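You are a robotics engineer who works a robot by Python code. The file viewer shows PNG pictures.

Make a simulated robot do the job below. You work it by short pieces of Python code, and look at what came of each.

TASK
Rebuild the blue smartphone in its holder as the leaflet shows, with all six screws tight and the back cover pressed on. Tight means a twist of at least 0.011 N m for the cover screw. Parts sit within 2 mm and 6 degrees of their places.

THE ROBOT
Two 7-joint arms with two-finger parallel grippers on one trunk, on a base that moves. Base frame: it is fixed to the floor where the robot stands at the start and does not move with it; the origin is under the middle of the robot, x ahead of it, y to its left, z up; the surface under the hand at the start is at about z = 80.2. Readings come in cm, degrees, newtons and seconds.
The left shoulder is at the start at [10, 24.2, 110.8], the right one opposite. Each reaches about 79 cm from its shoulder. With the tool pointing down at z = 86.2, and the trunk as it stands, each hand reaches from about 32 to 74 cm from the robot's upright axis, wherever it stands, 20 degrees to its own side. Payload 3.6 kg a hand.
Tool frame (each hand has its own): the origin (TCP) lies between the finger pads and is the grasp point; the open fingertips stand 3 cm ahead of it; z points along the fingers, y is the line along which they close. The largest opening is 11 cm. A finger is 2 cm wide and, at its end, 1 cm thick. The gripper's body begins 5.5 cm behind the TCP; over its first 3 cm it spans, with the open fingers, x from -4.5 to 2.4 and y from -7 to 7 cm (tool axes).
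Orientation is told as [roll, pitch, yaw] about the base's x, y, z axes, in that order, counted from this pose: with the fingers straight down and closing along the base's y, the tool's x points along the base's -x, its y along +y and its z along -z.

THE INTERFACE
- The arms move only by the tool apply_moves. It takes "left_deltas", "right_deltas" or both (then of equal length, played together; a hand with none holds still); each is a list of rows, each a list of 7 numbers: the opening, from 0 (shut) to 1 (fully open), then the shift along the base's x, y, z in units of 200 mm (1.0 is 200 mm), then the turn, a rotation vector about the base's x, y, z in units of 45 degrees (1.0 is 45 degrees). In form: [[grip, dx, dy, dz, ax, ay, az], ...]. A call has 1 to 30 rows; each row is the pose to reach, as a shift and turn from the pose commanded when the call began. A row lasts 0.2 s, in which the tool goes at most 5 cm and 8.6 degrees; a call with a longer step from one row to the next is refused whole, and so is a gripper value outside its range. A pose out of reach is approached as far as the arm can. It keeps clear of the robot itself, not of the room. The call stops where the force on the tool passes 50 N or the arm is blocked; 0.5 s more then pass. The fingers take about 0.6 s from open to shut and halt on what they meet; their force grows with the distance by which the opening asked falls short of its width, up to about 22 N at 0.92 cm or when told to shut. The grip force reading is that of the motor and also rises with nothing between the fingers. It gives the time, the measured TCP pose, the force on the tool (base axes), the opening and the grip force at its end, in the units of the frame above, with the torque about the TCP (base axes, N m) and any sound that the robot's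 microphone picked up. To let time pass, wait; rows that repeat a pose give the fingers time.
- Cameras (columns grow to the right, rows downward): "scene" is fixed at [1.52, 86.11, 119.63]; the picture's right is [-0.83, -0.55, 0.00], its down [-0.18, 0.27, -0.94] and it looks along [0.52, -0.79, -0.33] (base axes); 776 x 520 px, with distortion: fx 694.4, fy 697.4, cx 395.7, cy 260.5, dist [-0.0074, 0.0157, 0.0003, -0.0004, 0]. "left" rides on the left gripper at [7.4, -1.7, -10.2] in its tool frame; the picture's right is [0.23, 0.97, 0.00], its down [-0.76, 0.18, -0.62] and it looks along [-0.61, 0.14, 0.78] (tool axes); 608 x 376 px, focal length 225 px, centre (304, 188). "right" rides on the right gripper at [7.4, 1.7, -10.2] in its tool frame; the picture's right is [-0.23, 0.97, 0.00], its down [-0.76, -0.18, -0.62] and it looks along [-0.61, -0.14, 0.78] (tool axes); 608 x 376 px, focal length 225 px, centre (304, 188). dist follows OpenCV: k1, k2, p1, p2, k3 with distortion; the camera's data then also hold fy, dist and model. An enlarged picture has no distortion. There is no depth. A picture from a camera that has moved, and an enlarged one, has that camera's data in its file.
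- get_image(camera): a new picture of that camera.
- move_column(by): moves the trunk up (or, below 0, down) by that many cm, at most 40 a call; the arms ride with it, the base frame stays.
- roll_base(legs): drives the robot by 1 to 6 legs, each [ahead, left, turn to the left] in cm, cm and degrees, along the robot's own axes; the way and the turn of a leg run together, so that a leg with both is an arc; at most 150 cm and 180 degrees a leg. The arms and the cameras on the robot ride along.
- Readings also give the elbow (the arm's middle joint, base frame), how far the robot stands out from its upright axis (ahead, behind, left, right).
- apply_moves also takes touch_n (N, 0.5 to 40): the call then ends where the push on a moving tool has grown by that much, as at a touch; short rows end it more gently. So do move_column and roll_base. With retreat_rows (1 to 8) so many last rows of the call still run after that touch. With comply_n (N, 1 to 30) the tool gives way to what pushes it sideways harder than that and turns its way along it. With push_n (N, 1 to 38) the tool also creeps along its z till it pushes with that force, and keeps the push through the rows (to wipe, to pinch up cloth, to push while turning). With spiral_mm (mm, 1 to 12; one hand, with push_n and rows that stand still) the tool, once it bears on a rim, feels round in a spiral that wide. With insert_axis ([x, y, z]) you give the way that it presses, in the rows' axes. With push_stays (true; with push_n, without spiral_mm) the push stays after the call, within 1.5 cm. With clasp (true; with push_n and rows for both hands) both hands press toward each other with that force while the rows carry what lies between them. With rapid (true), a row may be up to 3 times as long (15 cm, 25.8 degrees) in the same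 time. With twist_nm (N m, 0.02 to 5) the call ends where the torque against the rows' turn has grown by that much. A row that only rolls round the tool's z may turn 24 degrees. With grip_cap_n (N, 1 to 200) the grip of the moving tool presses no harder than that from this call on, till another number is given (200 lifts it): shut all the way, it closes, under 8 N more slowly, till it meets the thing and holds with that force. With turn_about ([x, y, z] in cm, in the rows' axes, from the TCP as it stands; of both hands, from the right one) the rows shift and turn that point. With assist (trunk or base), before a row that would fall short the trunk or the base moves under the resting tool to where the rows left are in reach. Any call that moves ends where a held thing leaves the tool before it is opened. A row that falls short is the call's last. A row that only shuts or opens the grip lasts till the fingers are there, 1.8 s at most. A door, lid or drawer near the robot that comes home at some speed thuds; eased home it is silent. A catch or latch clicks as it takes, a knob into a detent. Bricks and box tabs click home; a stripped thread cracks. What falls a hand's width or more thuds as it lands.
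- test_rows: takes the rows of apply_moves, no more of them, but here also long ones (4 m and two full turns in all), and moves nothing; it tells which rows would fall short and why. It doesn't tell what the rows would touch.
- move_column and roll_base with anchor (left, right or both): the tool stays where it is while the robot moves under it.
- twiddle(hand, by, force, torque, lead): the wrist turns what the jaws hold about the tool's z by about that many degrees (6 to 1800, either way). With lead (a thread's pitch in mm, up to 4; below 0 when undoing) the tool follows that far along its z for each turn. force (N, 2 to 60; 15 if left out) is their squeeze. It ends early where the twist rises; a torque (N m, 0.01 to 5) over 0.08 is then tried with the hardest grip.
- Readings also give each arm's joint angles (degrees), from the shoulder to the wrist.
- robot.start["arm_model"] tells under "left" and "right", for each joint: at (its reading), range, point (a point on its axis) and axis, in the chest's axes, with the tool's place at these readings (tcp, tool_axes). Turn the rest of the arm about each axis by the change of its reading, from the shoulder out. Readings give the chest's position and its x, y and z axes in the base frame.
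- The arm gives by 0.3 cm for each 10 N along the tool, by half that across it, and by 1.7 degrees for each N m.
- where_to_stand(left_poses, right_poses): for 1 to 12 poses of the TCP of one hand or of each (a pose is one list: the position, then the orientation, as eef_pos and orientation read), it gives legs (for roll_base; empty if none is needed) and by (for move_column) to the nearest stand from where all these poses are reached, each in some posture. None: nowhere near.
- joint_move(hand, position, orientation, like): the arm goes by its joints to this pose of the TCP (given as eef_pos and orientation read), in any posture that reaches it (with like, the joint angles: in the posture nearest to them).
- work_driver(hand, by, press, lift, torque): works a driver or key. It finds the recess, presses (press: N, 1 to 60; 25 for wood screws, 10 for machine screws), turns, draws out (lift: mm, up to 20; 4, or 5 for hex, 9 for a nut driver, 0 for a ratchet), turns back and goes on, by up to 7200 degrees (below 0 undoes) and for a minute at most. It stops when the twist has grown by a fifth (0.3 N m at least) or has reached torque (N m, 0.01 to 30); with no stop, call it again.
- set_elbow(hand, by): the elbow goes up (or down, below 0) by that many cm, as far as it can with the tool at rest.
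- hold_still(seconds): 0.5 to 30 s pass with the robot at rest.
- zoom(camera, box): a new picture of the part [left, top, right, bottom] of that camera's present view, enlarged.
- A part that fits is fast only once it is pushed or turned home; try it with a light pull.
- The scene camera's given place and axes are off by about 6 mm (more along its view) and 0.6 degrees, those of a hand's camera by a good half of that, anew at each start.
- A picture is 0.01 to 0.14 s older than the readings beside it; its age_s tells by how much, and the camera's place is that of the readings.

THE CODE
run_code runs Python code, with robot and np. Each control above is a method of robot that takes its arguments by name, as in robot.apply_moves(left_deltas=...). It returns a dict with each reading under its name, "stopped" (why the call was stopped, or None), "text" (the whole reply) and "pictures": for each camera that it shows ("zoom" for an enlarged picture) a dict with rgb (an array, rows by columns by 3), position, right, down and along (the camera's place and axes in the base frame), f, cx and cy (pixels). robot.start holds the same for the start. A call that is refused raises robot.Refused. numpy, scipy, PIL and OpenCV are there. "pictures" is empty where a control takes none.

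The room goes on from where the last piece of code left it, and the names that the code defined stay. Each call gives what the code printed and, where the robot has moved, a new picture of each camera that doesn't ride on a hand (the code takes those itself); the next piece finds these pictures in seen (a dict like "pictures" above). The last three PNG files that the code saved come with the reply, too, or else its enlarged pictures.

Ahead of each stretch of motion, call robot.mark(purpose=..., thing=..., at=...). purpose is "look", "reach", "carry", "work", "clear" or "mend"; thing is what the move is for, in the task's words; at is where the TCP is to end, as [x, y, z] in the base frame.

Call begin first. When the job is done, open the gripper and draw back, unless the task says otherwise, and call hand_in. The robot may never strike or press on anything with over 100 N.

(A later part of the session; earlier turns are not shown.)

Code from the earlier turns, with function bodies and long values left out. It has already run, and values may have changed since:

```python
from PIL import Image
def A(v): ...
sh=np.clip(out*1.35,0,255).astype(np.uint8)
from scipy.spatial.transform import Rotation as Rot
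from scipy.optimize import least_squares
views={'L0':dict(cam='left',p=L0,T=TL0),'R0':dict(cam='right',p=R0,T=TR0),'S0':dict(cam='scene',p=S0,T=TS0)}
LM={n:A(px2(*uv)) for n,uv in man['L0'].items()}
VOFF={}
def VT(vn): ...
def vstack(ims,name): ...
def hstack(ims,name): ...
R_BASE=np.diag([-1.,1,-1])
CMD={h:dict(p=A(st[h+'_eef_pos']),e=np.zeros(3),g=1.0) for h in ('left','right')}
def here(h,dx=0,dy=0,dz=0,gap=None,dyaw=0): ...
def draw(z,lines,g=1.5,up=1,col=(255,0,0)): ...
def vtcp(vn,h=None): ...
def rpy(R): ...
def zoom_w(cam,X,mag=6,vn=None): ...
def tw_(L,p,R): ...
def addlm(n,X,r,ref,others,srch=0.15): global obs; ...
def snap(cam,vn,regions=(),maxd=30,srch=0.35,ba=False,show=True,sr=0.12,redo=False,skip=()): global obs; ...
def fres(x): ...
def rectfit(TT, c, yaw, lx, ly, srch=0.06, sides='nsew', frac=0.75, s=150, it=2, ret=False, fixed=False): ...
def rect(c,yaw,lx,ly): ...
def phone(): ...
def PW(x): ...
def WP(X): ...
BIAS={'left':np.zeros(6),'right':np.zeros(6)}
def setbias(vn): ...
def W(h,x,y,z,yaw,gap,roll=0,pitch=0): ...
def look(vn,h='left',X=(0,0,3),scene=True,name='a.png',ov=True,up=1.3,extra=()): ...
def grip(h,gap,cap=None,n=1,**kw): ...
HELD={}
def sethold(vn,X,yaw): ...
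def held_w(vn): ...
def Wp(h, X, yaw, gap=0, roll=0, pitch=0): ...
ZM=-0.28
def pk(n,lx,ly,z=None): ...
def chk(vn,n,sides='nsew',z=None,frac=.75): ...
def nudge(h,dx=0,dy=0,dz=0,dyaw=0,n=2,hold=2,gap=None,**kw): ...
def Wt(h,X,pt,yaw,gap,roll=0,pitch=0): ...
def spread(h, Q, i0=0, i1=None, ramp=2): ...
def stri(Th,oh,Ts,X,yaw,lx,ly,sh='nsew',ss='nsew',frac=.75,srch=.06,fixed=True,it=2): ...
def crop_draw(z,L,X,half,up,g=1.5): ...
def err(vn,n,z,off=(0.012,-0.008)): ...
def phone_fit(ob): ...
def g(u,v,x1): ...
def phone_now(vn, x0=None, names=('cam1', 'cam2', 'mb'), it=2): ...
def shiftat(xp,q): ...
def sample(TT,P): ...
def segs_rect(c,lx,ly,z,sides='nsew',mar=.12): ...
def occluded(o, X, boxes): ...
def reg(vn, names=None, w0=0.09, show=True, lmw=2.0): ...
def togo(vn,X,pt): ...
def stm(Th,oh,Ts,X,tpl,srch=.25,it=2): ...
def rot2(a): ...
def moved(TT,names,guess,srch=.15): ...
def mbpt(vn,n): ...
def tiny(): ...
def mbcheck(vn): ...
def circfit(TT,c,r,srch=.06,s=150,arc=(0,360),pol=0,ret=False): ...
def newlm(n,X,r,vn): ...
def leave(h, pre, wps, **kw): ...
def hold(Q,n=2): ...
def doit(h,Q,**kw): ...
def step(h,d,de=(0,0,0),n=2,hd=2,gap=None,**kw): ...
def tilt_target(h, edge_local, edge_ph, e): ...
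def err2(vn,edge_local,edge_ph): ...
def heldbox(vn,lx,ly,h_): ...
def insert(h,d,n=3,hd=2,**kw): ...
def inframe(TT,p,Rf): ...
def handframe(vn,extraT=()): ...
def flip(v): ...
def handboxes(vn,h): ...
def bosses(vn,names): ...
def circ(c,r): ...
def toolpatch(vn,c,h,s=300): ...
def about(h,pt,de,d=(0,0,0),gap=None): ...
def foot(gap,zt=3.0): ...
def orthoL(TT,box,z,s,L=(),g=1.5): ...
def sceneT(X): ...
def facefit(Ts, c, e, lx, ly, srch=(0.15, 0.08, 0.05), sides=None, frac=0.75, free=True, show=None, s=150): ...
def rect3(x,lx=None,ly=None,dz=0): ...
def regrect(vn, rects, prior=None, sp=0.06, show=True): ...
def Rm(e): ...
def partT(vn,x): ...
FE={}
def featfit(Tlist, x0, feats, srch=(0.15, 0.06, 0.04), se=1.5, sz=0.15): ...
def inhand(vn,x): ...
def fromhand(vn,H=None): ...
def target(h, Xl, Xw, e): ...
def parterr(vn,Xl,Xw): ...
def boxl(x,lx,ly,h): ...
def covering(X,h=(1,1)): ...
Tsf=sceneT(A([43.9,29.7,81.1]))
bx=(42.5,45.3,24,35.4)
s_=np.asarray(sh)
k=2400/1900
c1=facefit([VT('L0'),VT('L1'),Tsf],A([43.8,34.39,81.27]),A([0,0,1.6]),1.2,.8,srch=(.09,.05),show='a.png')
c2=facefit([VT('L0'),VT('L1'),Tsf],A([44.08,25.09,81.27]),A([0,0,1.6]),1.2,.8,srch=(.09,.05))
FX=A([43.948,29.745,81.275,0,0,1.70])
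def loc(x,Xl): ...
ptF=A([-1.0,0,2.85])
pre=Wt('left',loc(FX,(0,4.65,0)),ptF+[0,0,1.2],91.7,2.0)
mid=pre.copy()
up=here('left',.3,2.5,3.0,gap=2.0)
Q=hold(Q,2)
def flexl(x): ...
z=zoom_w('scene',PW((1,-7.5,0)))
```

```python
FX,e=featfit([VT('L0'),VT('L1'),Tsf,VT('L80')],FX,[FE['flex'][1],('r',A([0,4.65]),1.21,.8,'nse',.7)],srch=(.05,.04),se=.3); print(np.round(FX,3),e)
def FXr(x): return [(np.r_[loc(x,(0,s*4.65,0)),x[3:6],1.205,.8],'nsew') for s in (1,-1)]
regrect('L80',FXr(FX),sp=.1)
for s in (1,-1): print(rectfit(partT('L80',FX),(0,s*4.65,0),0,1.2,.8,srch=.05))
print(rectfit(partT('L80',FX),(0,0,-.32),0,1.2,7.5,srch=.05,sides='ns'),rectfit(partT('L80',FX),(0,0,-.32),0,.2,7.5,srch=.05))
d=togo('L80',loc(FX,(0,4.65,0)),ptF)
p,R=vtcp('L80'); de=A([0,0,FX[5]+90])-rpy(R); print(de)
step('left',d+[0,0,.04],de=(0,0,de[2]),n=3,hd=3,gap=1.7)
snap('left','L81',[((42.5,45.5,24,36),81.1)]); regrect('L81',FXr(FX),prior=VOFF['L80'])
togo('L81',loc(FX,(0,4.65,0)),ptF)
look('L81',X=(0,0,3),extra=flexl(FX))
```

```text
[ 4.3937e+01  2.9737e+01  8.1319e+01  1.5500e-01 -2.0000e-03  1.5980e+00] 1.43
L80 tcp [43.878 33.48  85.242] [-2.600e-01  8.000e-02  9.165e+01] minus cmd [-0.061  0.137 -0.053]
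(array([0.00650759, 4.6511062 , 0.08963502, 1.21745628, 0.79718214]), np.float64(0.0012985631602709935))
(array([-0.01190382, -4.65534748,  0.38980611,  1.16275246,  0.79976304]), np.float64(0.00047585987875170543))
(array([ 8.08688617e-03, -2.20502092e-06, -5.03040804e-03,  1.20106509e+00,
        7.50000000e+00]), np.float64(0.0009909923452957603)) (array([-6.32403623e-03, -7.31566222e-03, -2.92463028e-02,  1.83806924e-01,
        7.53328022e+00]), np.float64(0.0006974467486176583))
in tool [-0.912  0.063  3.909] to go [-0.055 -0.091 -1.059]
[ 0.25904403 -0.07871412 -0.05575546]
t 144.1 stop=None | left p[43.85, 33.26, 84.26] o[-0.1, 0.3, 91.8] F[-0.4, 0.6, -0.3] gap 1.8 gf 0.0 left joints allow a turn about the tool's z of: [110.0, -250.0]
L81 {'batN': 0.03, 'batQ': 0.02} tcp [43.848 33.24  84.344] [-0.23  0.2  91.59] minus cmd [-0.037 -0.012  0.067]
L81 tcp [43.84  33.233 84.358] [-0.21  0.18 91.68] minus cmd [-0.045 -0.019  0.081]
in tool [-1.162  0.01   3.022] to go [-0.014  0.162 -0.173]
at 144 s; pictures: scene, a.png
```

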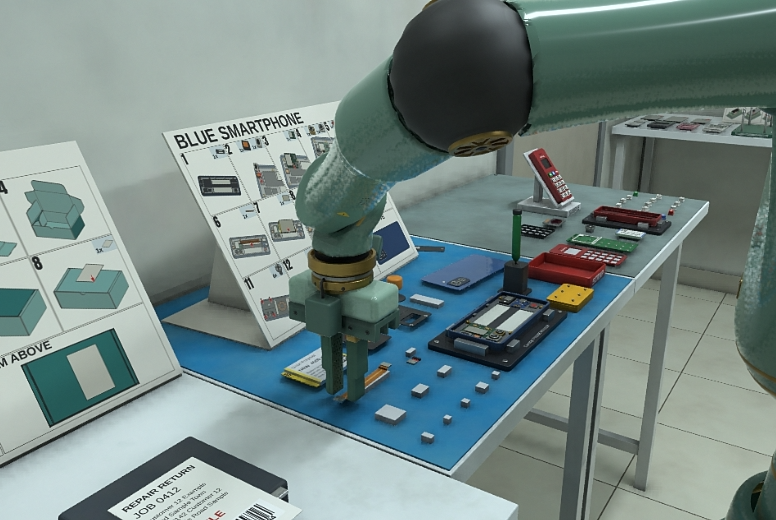

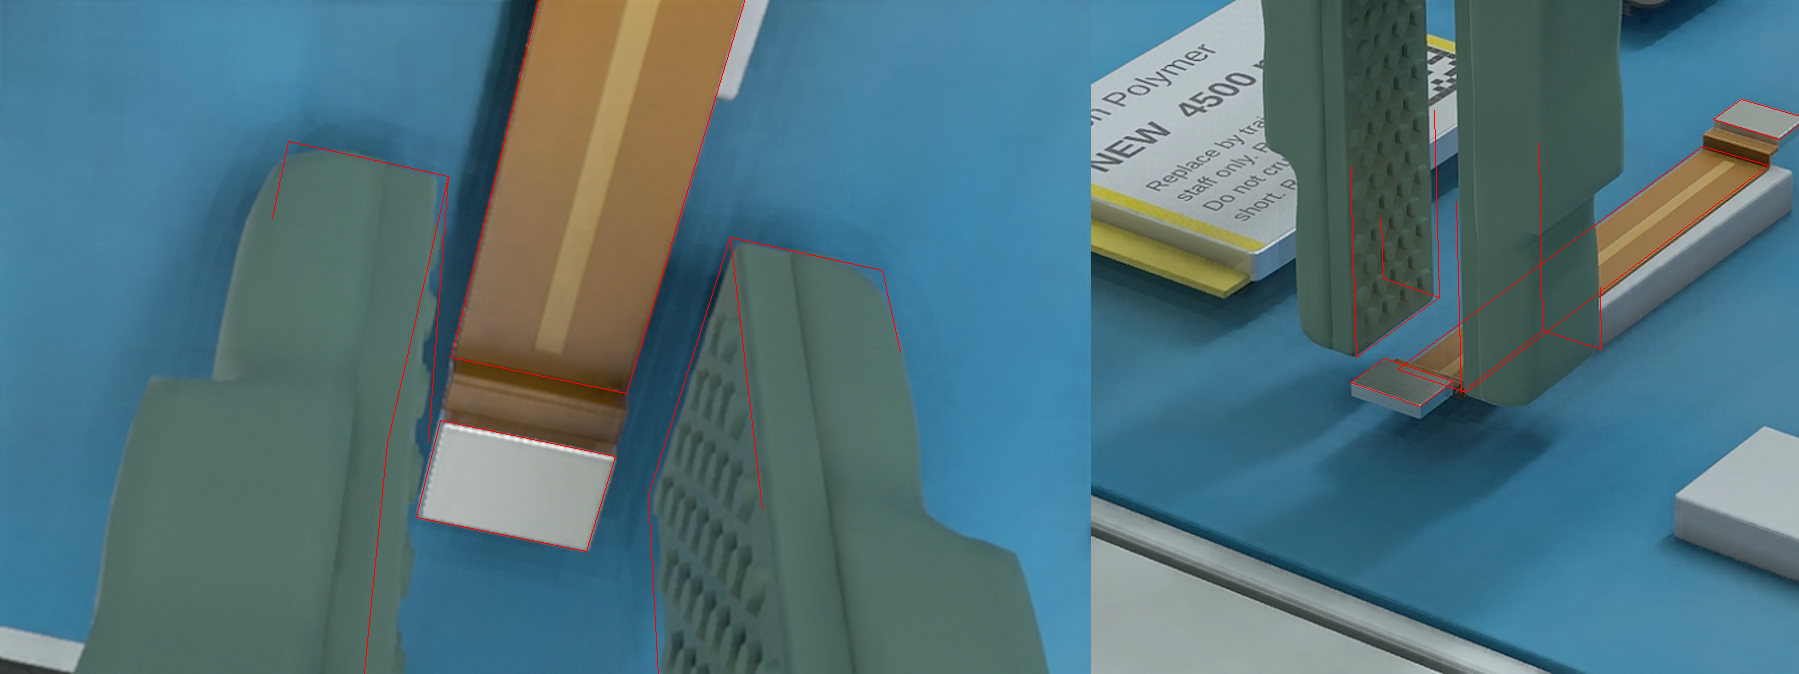

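```python
step('left',(-0.01,0.13,-0.16),n=1,hd=2)
grip('left',0,cap=6)
snap('left','L82',[((42.5,45.5,24,36),81.1)]); regrect('L82',[(FXr(FX)[0][0],'ew'),FXr(FX)[1]],prior=VOFF['L81'])
togo('L82',loc(FX,(0,4.65,0)),ptF)
look('L82',X=(0,0,3),extra=flexl(FX))
```

```text
t 144.8 stop=None | left p[43.8, 33.36, 84.01] o[-0.1, 0.3, 91.9] F[0.5, -0.4, 1.0] gap 1.8 gf 0.2 left joints allow a turn about the tool's z of: [100.0, -250.0]
t 145.6 stop=None | left p[43.92, 33.48, 84.13] o[0.1, 0.2, 91.7] F[-0.4, -0.1, 0.1] gap 1.17 gf 8.7 left joints allow a turn about the tool's z of: [100.0, -250.0]
L82 {'batN': 0.01, 'batQ': 0.02} tcp [43.828 33.339 84.158] [-0.18  0.24 91.67] minus cmd [-0.047 -0.043  0.042]
L82 tcp [43.794 33.32  84.22 ] [-0.15  0.45 91.75] minus cmd [-0.08  -0.063  0.104]
in tool [-1.088 -0.038  2.88 ] to go [ 0.035  0.089 -0.03 ]
at 146 s; pictures: scene, a.png
```

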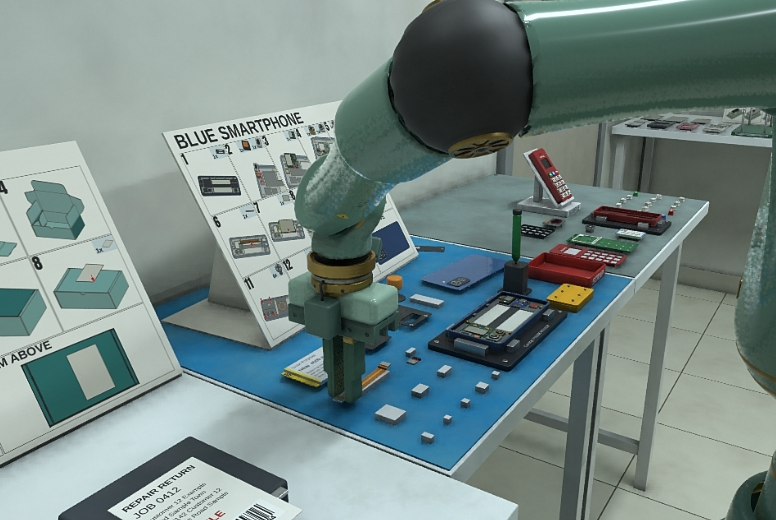

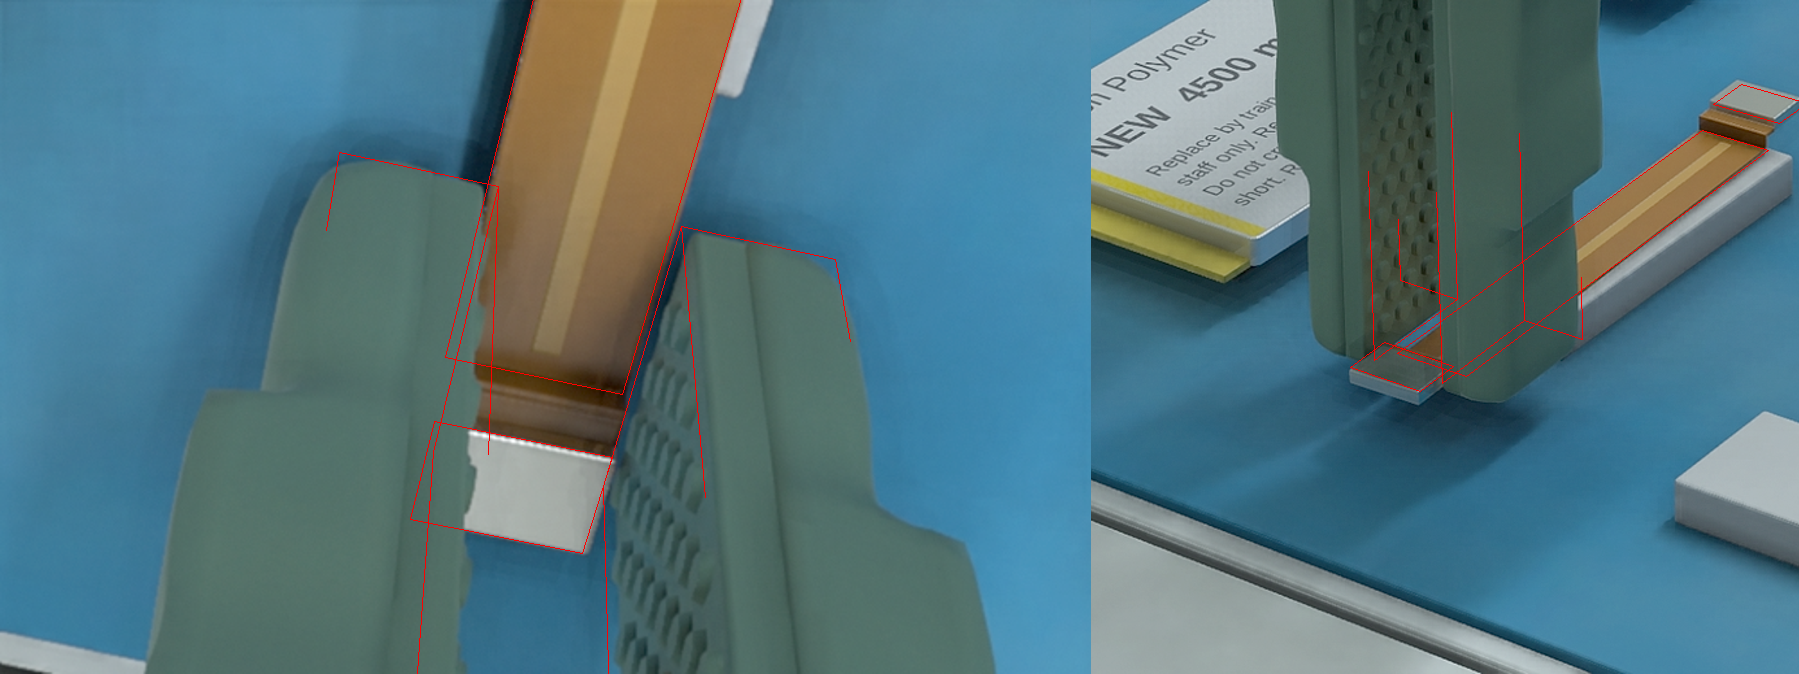

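```python
FE['flexh']=[FE['flex'][1],('r',A([-0.2,4.65]),.8,.8,'ew',.6),('r',A([0,-.007,-.32]),.185,7.533,'nsew',.7)]
x,e=featfit([VT('L82')],FX,FE['flexh'],srch=(.1,.05,.04),se=.3,sz=.05); print(np.round(x-FX,3),e)
pt,Rh=inhand('L82',x); HELD['left']=dict(pt=pt,R=Rh,dyaw=0,box=(A([-5.1,-.65,-.05]),A([5.1,.65,.4])))
print(np.round(pt,3),np.round(pt+Rh@[0,4.65,0],3),np.round(Rot.from_matrix(R_BASE@Rh).as_euler('xyz',degrees=True),2))
def level(h,yaw,roll=0,pitch=0,near=None):
    e=rpy(Rm([roll,pitch,yaw])@HELD[h]['R'].T); near=CMD[h]['e'][2] if near is None else near; e[2]+=360*np.round((near-e[2])/360); return e
eP=level('left',phone()[2]); print(eP)
BIAS['left']=A([0.11,-0.04,-0.03,0.1,-0.1,0.1])
hov=target('left',(0,0,0),PW((0.02,-2.39,-.14))+[0,0,.85],eP)
up=here('left',-.3,-1.5,4.0); m2=hov.copy(); m2[:3]+=[0.2,1.0,1.9]; up[2]=m2[2]
Q=leave('left',[(0,0,.2),(0,0,.8)],[up,m2,hov],v=2.8); Q=spread('left',Q,2,len(Q)-2); Q=hold(Q,3)
print(np.round(Q[:,:6],1)[::2])
robot.mark(purpose='carry',thing='flex cable',at=(hov[:3]-[0,0,.85]).tolist())
doit('left',Q)
snap('left','L83',[((33.4,41.6,-1.5,12),82.2)],skip=('mbA','mbB'))
x,e=featfit([VT('L83')],fromhand('L83'),FE['flexh'],srch=(.1,.05,.04),se=1,sz=.05); print(np.round(x-fromhand('L83'),3),e)
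look('L83',X=(0,0,3.5),extra=flexl(x),ov=False)
Ts_=zoom_w('scene',x[:3]); hstack([draw(Ts_,flexl(x),up=2.3)],'b.png')
hstack([orthoL(VT('L83'),(33.4,41.6,-1.5,15.5),82.1,100)],'c.png')
```

```text
[-0.008 -0.043  0.028  0.476 -0.043  0.186] 1.24
[ 3.605 -0.017  2.901] [-1.044 -0.014  2.813] [  1.09   0.1  -89.97]
[-0.10268938  1.08495397 89.74948275]
[[43.9 33.4 84.3  0.   0.  91.7]
 [43.8 32.9 85.8 -0.   0.  91.6]
 [42.9 29.5 87.8 -0.   0.2 91.3]
 [41.6 24.8 87.8 -0.   0.4 90.9]
 [40.3 20.1 87.8 -0.   0.6 90.5]
 [39.  15.4 87.8 -0.   0.8 90.1]
 [37.8 11.  87.5 -0.   1.  89.8]
 [37.6  9.8 85.9 -0.   1.  89.8]
 [37.6  9.8 85.9 -0.   1.  89.8]]
t 149.3 stop=None | left p[37.7, 9.8, 85.86] o[-0.3, 1.0, 90.0] F[-0.3, -0.5, 0.6] gap 1.17 gf 8.4 left joints allow a turn about the tool's z of: [150.0, -230.0]
L83 {'P1': 0.02, 'P2': 0.03, 'P3': 0.04, 'P4': 0.04} tcp [37.545  9.753 85.932] [-0.38  0.9  89.91] minus cmd [-0.015 -0.05   0.013]
[-0.016  0.003 -0.054  0.676 -0.553 -0.168] 1.09
at 149 s; pictures: scene, a.png, b.png, c.png
```

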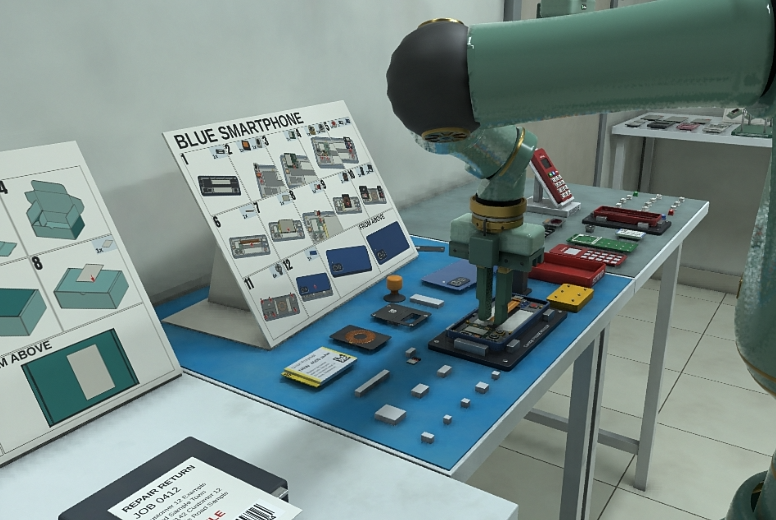

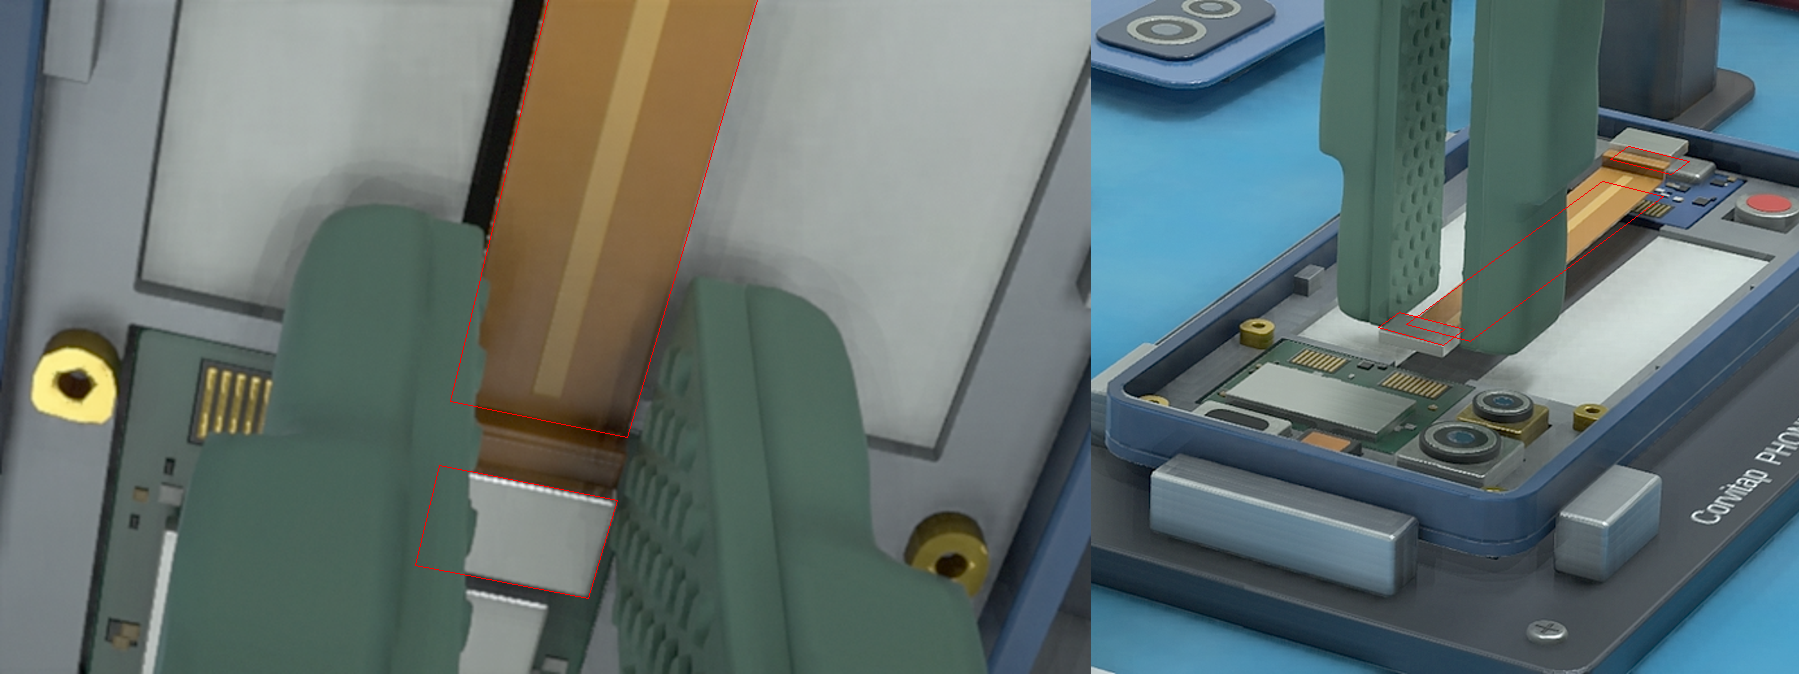

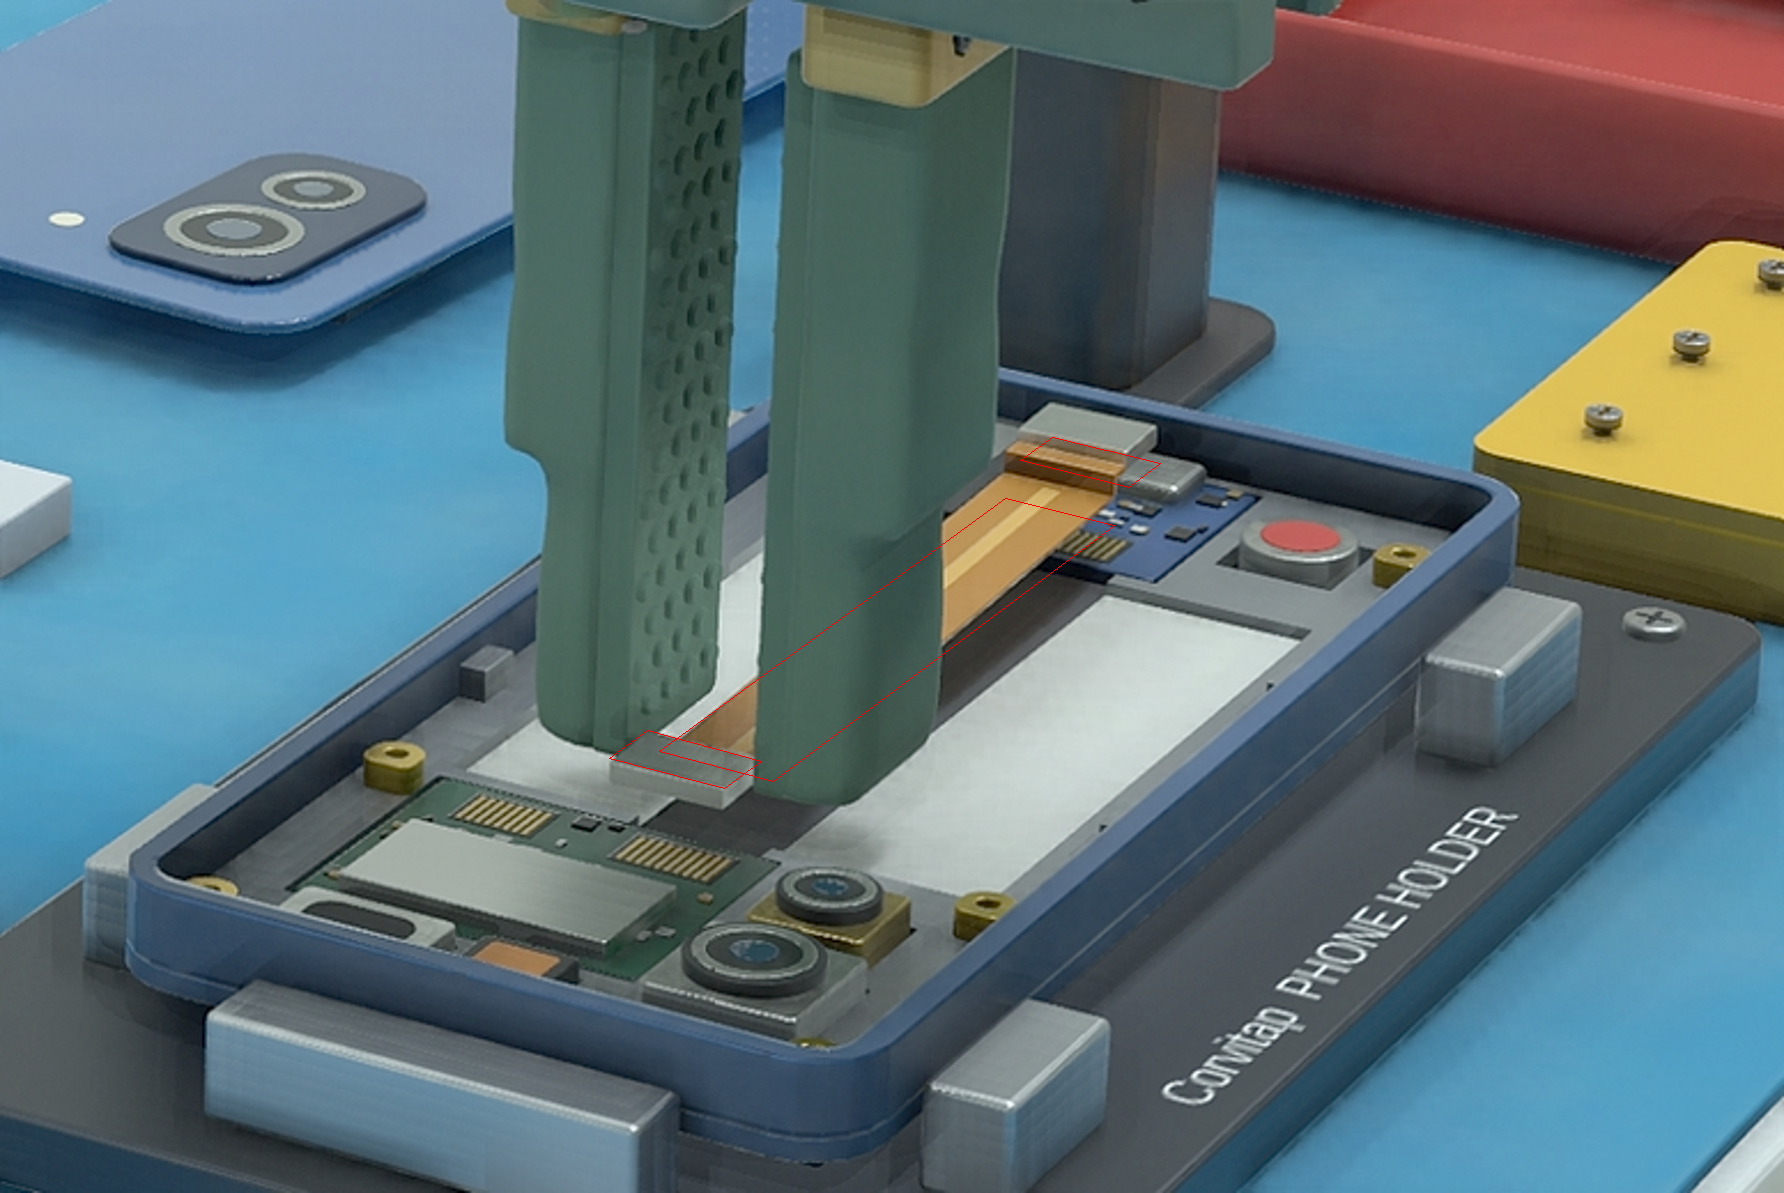

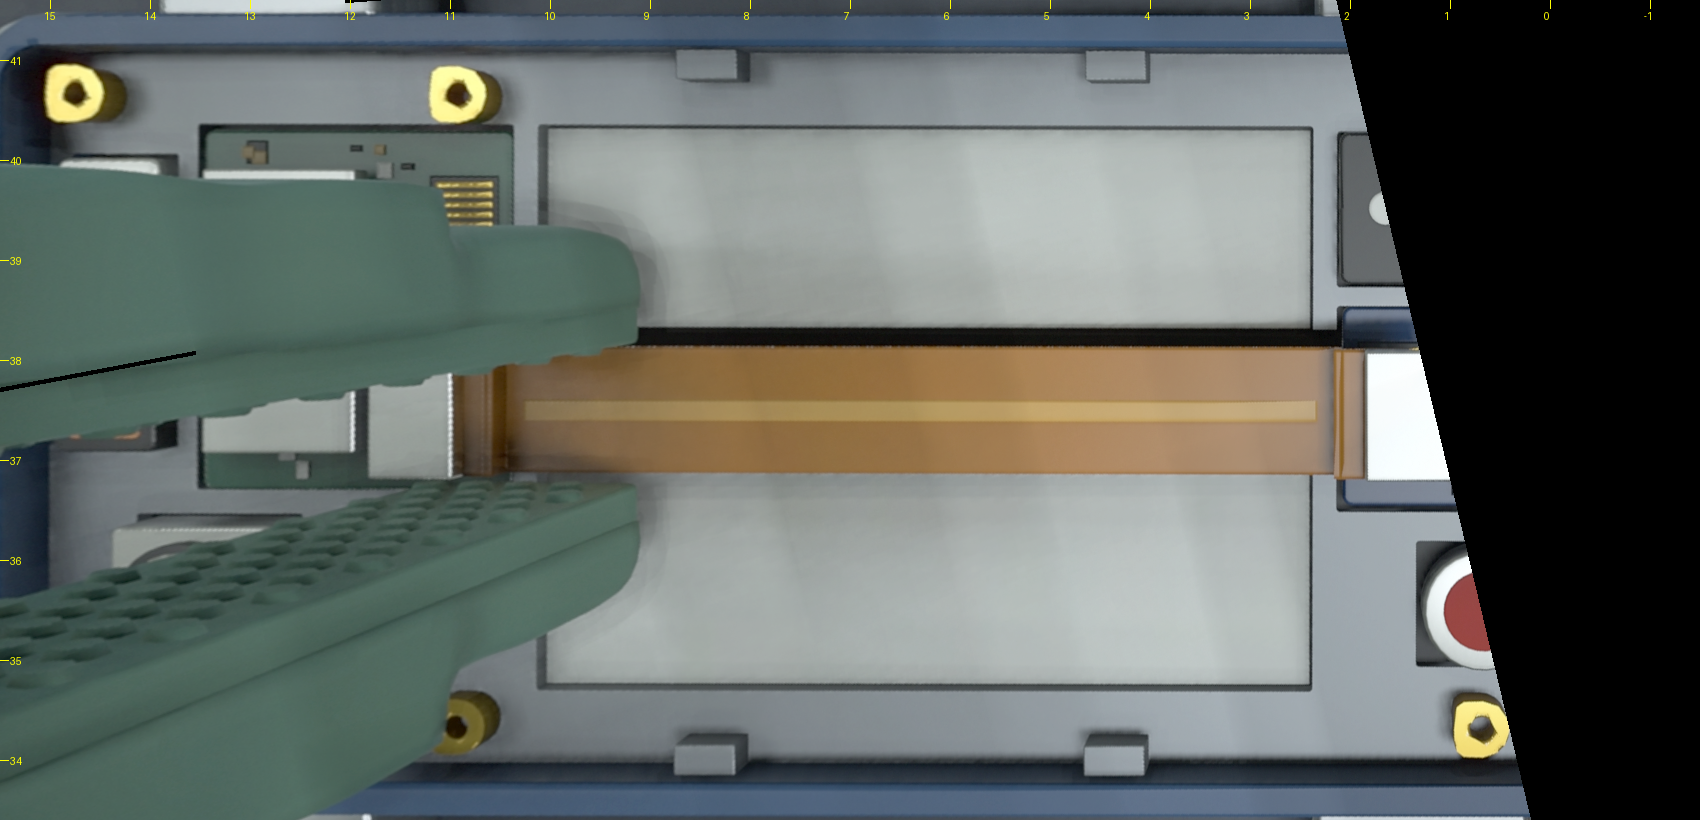

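```python
def featfit2(pairs,x0,srch=(.15,.06,.04),se=1.5,sz=.15,show=False):
    # like featfit, with its own feature list for each view
    x=np.array(x0[:6],float)
    for w in srch:
        R=Rm(x[3:6]); ob=[]
        for T,feats in pairs:
            TT=inframe(T,x[:3],R); o=A(T[0]['position']); wt=1/(.003+.0002*np.linalg.norm(o-x[:3]))
            for f in feats:
                zf=f[1][2] if len(f[1])>2 else 0
                try:
                  if f[0]=='c':
                    c_,r_,er,k=circfit(TT,(f[1][0],f[1][1],zf),f[2],srch=min(w,f[2]*.8),pol=f[3] if len(f)>3 else 0,arc=f[4] if len(f)>4 else (0,360)); d=x[:3]+R@c_-o
                    ob+=[(o,d,0,f[1][0],zf,wt),(o,d,1,f[1][1],zf,wt)]
                  else:
                    y,er=rectfit(TT,(f[1][0],f[1][1],zf),0,f[2],f[3],srch=w,sides=f[4],frac=f[5]); q=rect((y[0],y[1],zf),*y[2:])
                    for nm,(i,j,ax,val) in dict(n=(0,1,0,f[1][0]+f[2]/2),e=(1,2,1,f[1][1]-f[3]/2),s=(2,3,0,f[1][0]-f[2]/2),w=(3,0,1,f[1][1]+f[3]/2)).items():
                        if nm in f[4]:
                            for u in (.5-f[5]*.4,.5+f[5]*.4): ob.append((o,x[:3]+R@(q[i]+(q[j]-q[i])*u)-o,ax,val,zf,wt))
                except Exception as ex: pass
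        def res(y,raw=False):
            R=Rm(y[3:6]); r=[]
            for o,d,ax,val,zf,wt in ob:
                ol=R.T@(o-y[:3]); dl=R.T@d; r.append((1 if raw else wt)*((ol-dl*(ol[2]-zf)/dl[2])[ax]-val))
            return A(r) if raw else np.r_[r,(y[3:5]-x0[3:5])/se,(y[:3]-x0[:3])/A([1,1,sz])]
        so=least_squares(res,x,loss='soft_l1'); x=so.x
    if show: print('res',np.round(res(x,True),3))
    return x,round(float(np.median(np.abs(res(x,True)))),4)
BOS=dict(B1=(3.1,5.85),B2=(3.1,2.1),B3=(3.1,-7.95),B4=(-3.1,5.85),B5=(-3.1,2.1),B6=(-3.1,-7.95))
def PH(): o,R,yw=phone(); return np.r_[o,0,0,yw]
def bossf(*ns): return [('c',A([*BOS[n],0]),.105,1) for n in ns]
for v in ('L83',):
    xp,e=featfit2([(VT(v),bossf('B1','B2','B6'))],PH(),srch=(.08,.05),se=.1,sz=.05,show=True); print(np.round(xp-PH(),3),e)
    T_=partT(v,xp); print(rectfit(T_,(0,-2.37,ZM),0,5.6,7.75,srch=.06,frac=.9,sides='ns'),rectfit(T_,(1.8,-2.37,ZM),0,1.6,7.75,srch=.06,sides='e'),rectfit(T_,(2.3,-2.37,ZM),0,.8,7.75,srch=.06,sides='w'))
Tsc=sceneT(x[:3])
x0=x.copy(); x0[3]-=2.2; x0[2]+=.18
fh=[('r',A([-0.2,4.65]),.8,.8,'ew',.6),('r',A([0,-.007,-.32]),.185,7.533,'nsew',.7),('r',A([0,-4.65]),1.2,.8,'w',.7),('r',A([0,-1,-.32]),1.2,5,'ns',.8)]
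fs=[('r',A([0,-4.65]),1.21,.8,'nsew',.7)]
x2,e=featfit2([(VT('L83'),fh),(Tsc,fs)],x0,srch=(.12,.06,.04),se=2,sz=.1,show=True); print(np.round(x2,3),e)
pt,Rh=inhand('L83',x2); print(np.round(pt,3),np.round(pt+Rh@[0,4.65,0],3),np.round(Rot.from_matrix(R_BASE@Rh).as_euler('xyz',degrees=True),2))
hstack([draw(Ts_,flexl(x2),up=2.)],'b.png')
```

```text
res [ 0.001  0.001 -0.001 -0.001  0.    -0.   ]
[ 0.07   0.055  0.012  0.023 -0.005  0.043] 0.0009
(array([-3.30891044e-03, -2.37000138e+00,  4.46829258e-02,  5.59791853e+00,
        7.75000000e+00]), np.float64(0.00027976884414915304)) (array([ 1.80001534, -2.37814183,  0.12432949,  1.6       ,  7.75      ]), np.float64(0.00040788985093698216)) (array([ 2.3000622 , -2.39865444,  0.12766674,  0.8       ,  7.75      ]), np.float64(0.0006289281390139401))
res [ 0.     0.001  0.002  0.002 -0.006 -0.009  0.008  0.008 -0.006 -0.003
 -0.004 -0.004 -0.005 -0.004  0.012  0.008  0.006  0.009 -0.019 -0.014
 -0.022 -0.027 -0.004 -0.009  0.006  0.011]
[37.595  6.11  83.222 -1.555  0.292  0.104] 0.0064
[ 3.6   -0.037  2.767] [-1.049 -0.021  2.82 ] [ -0.66   0.67 -89.8 ]
at 149 s; pictures: b.png
```

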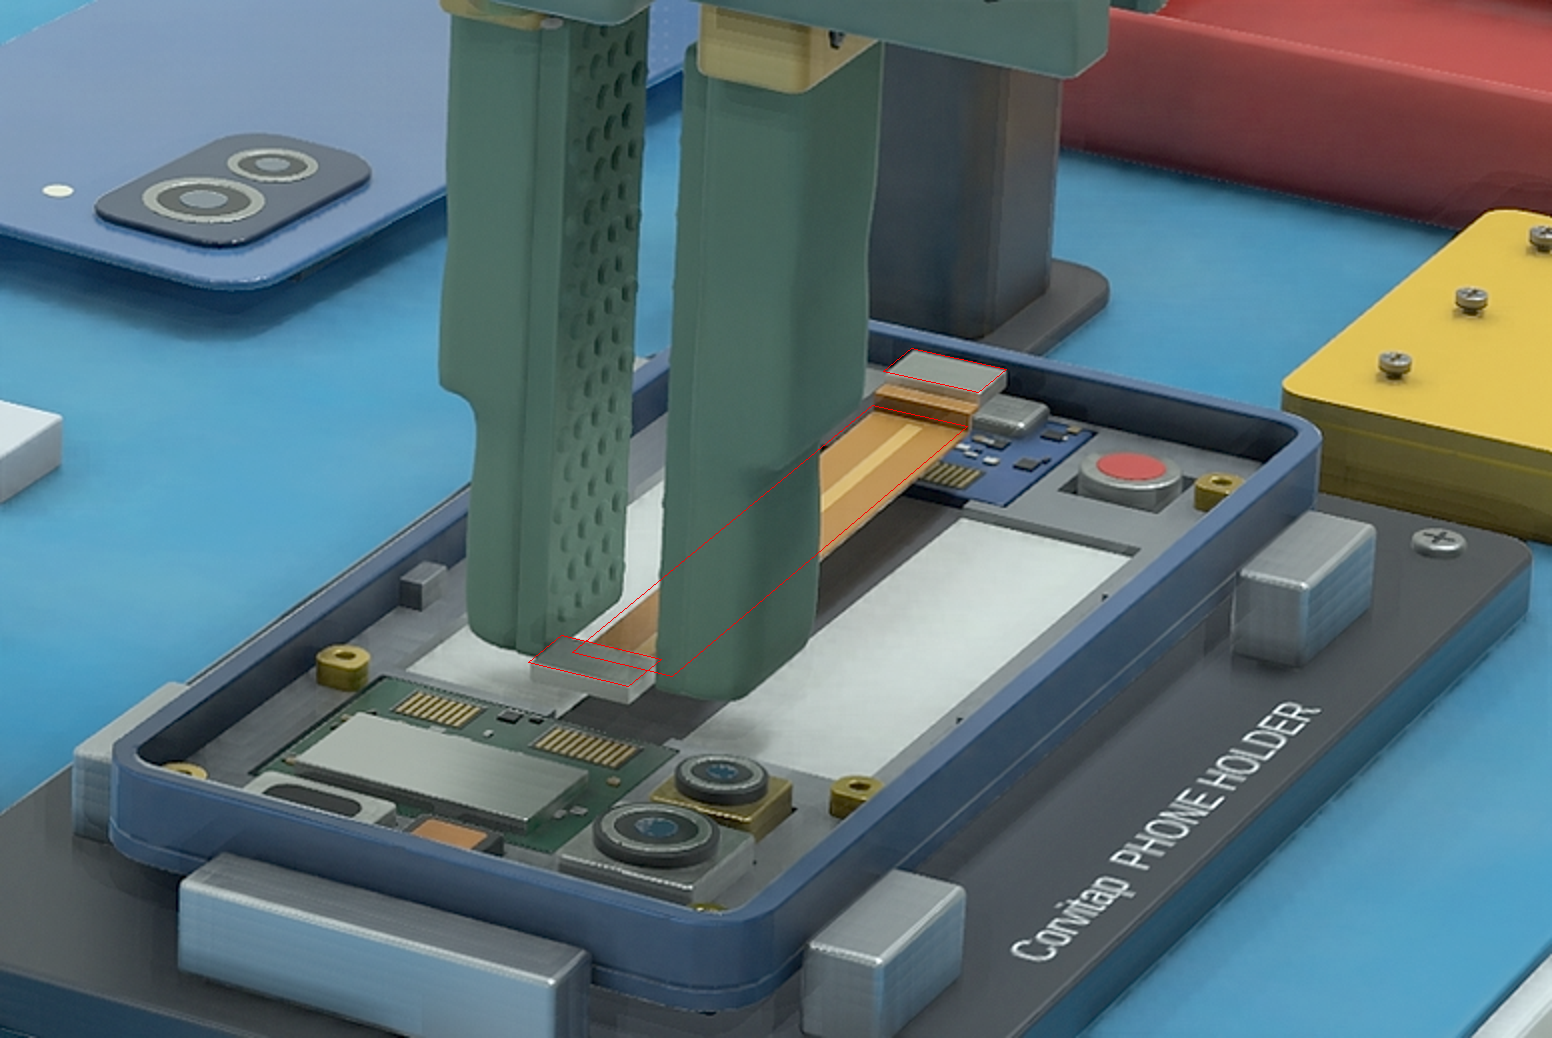

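```python
HELD['left'].update(pt=pt,R=Rh)
def comp(x,Xl,el=(0,0,0)): return np.r_[loc(x,Xl),Rot.from_matrix(Rm(x[3:6])@Rm(el)).as_euler('xyz',degrees=True)]
def corr(vn,xpart,xt,show=True):
    h=views[vn]['cam']; p,R=vtcp(vn); dR=Rm(xt[3:6])@Rm(xpart[3:6]).T; p2=xt[:3]+dR@(p-xpart[:3])
    de=(rpy(dR@R)-rpy(R)+180)%360-180
    if show: print('part to go',np.round(xt[:3]-xpart[:3],3),np.round((xt[3:6]-xpart[3:6]+180)%360-180,2),'tool',np.round(p2-p,3),np.round(de,2))
    return p2-p,de
d,de=corr('L83',x2,comp(xp,(0,-2.39,-.14+.25),(0.2,0,0)))
step('left',d,de,n=3,hd=3)
snap('left','L84',[((33.4,41.6,-1.5,12),82.2)],skip=('mbA','mbB'))
def both(vn,bs=('B1','B2','B6')):
    xp,e=featfit2([(VT(vn),bossf(*bs))],PHN,srch=(.08,.05),se=.1,sz=.05); print('phone',np.round(xp-PH(),3),e)
    return xp
PHN=xp.copy(); xp=both('L84')
Tsc=sceneT(x[:3]); x2,e=featfit2([(VT('L84'),fh),(Tsc,fs)],fromhand('L84'),srch=(.08,.04),se=1,sz=.05); print(np.round(x2-fromhand('L84'),3),e)
d,de=corr('L84',x2,comp(xp,(0,-2.39,-.14)))
hstack([draw(Tsc[0],[],up=2.)],'b.png'); hstack([orthoL(VT('L84'),(34.4,40.6,.5,13),82.1,140)],'c.png')
```

```text
part to go [-0.088  0.129 -0.695] [ 1.78 -0.3  -0.28] tool [-0.085  0.043 -0.583] [-0.29 -1.78 -0.28]
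t 150.6 stop=None | left p[37.52, 9.94, 85.21] o[-0.4, -0.8, 89.7] F[-0.2, -0.1, 0.0] gap 1.17 gf 8.7 left joints allow a turn about the tool's z of: [150.0, -230.0]
L84 {'P1': 0.02, 'P2': 0.03, 'P3': 0.03, 'P4': 0.01} tcp [37.43   9.932 85.368] [-0.45 -0.88 89.47] minus cmd [-0.046  0.086  0.033]
phone [ 0.06   0.068  0.021  0.032 -0.007 -0.038] 0.0002
[-0.002  0.001 -0.007  0.076  0.071 -0.013] 0.0057
part to go [ 0.04  -0.124 -0.255] [-0.27 -0.29  0.09] tool [ 0.02  -0.111 -0.272] [-0.29  0.27  0.09]
at 151 s; pictures: scene, b.png, c.png
```

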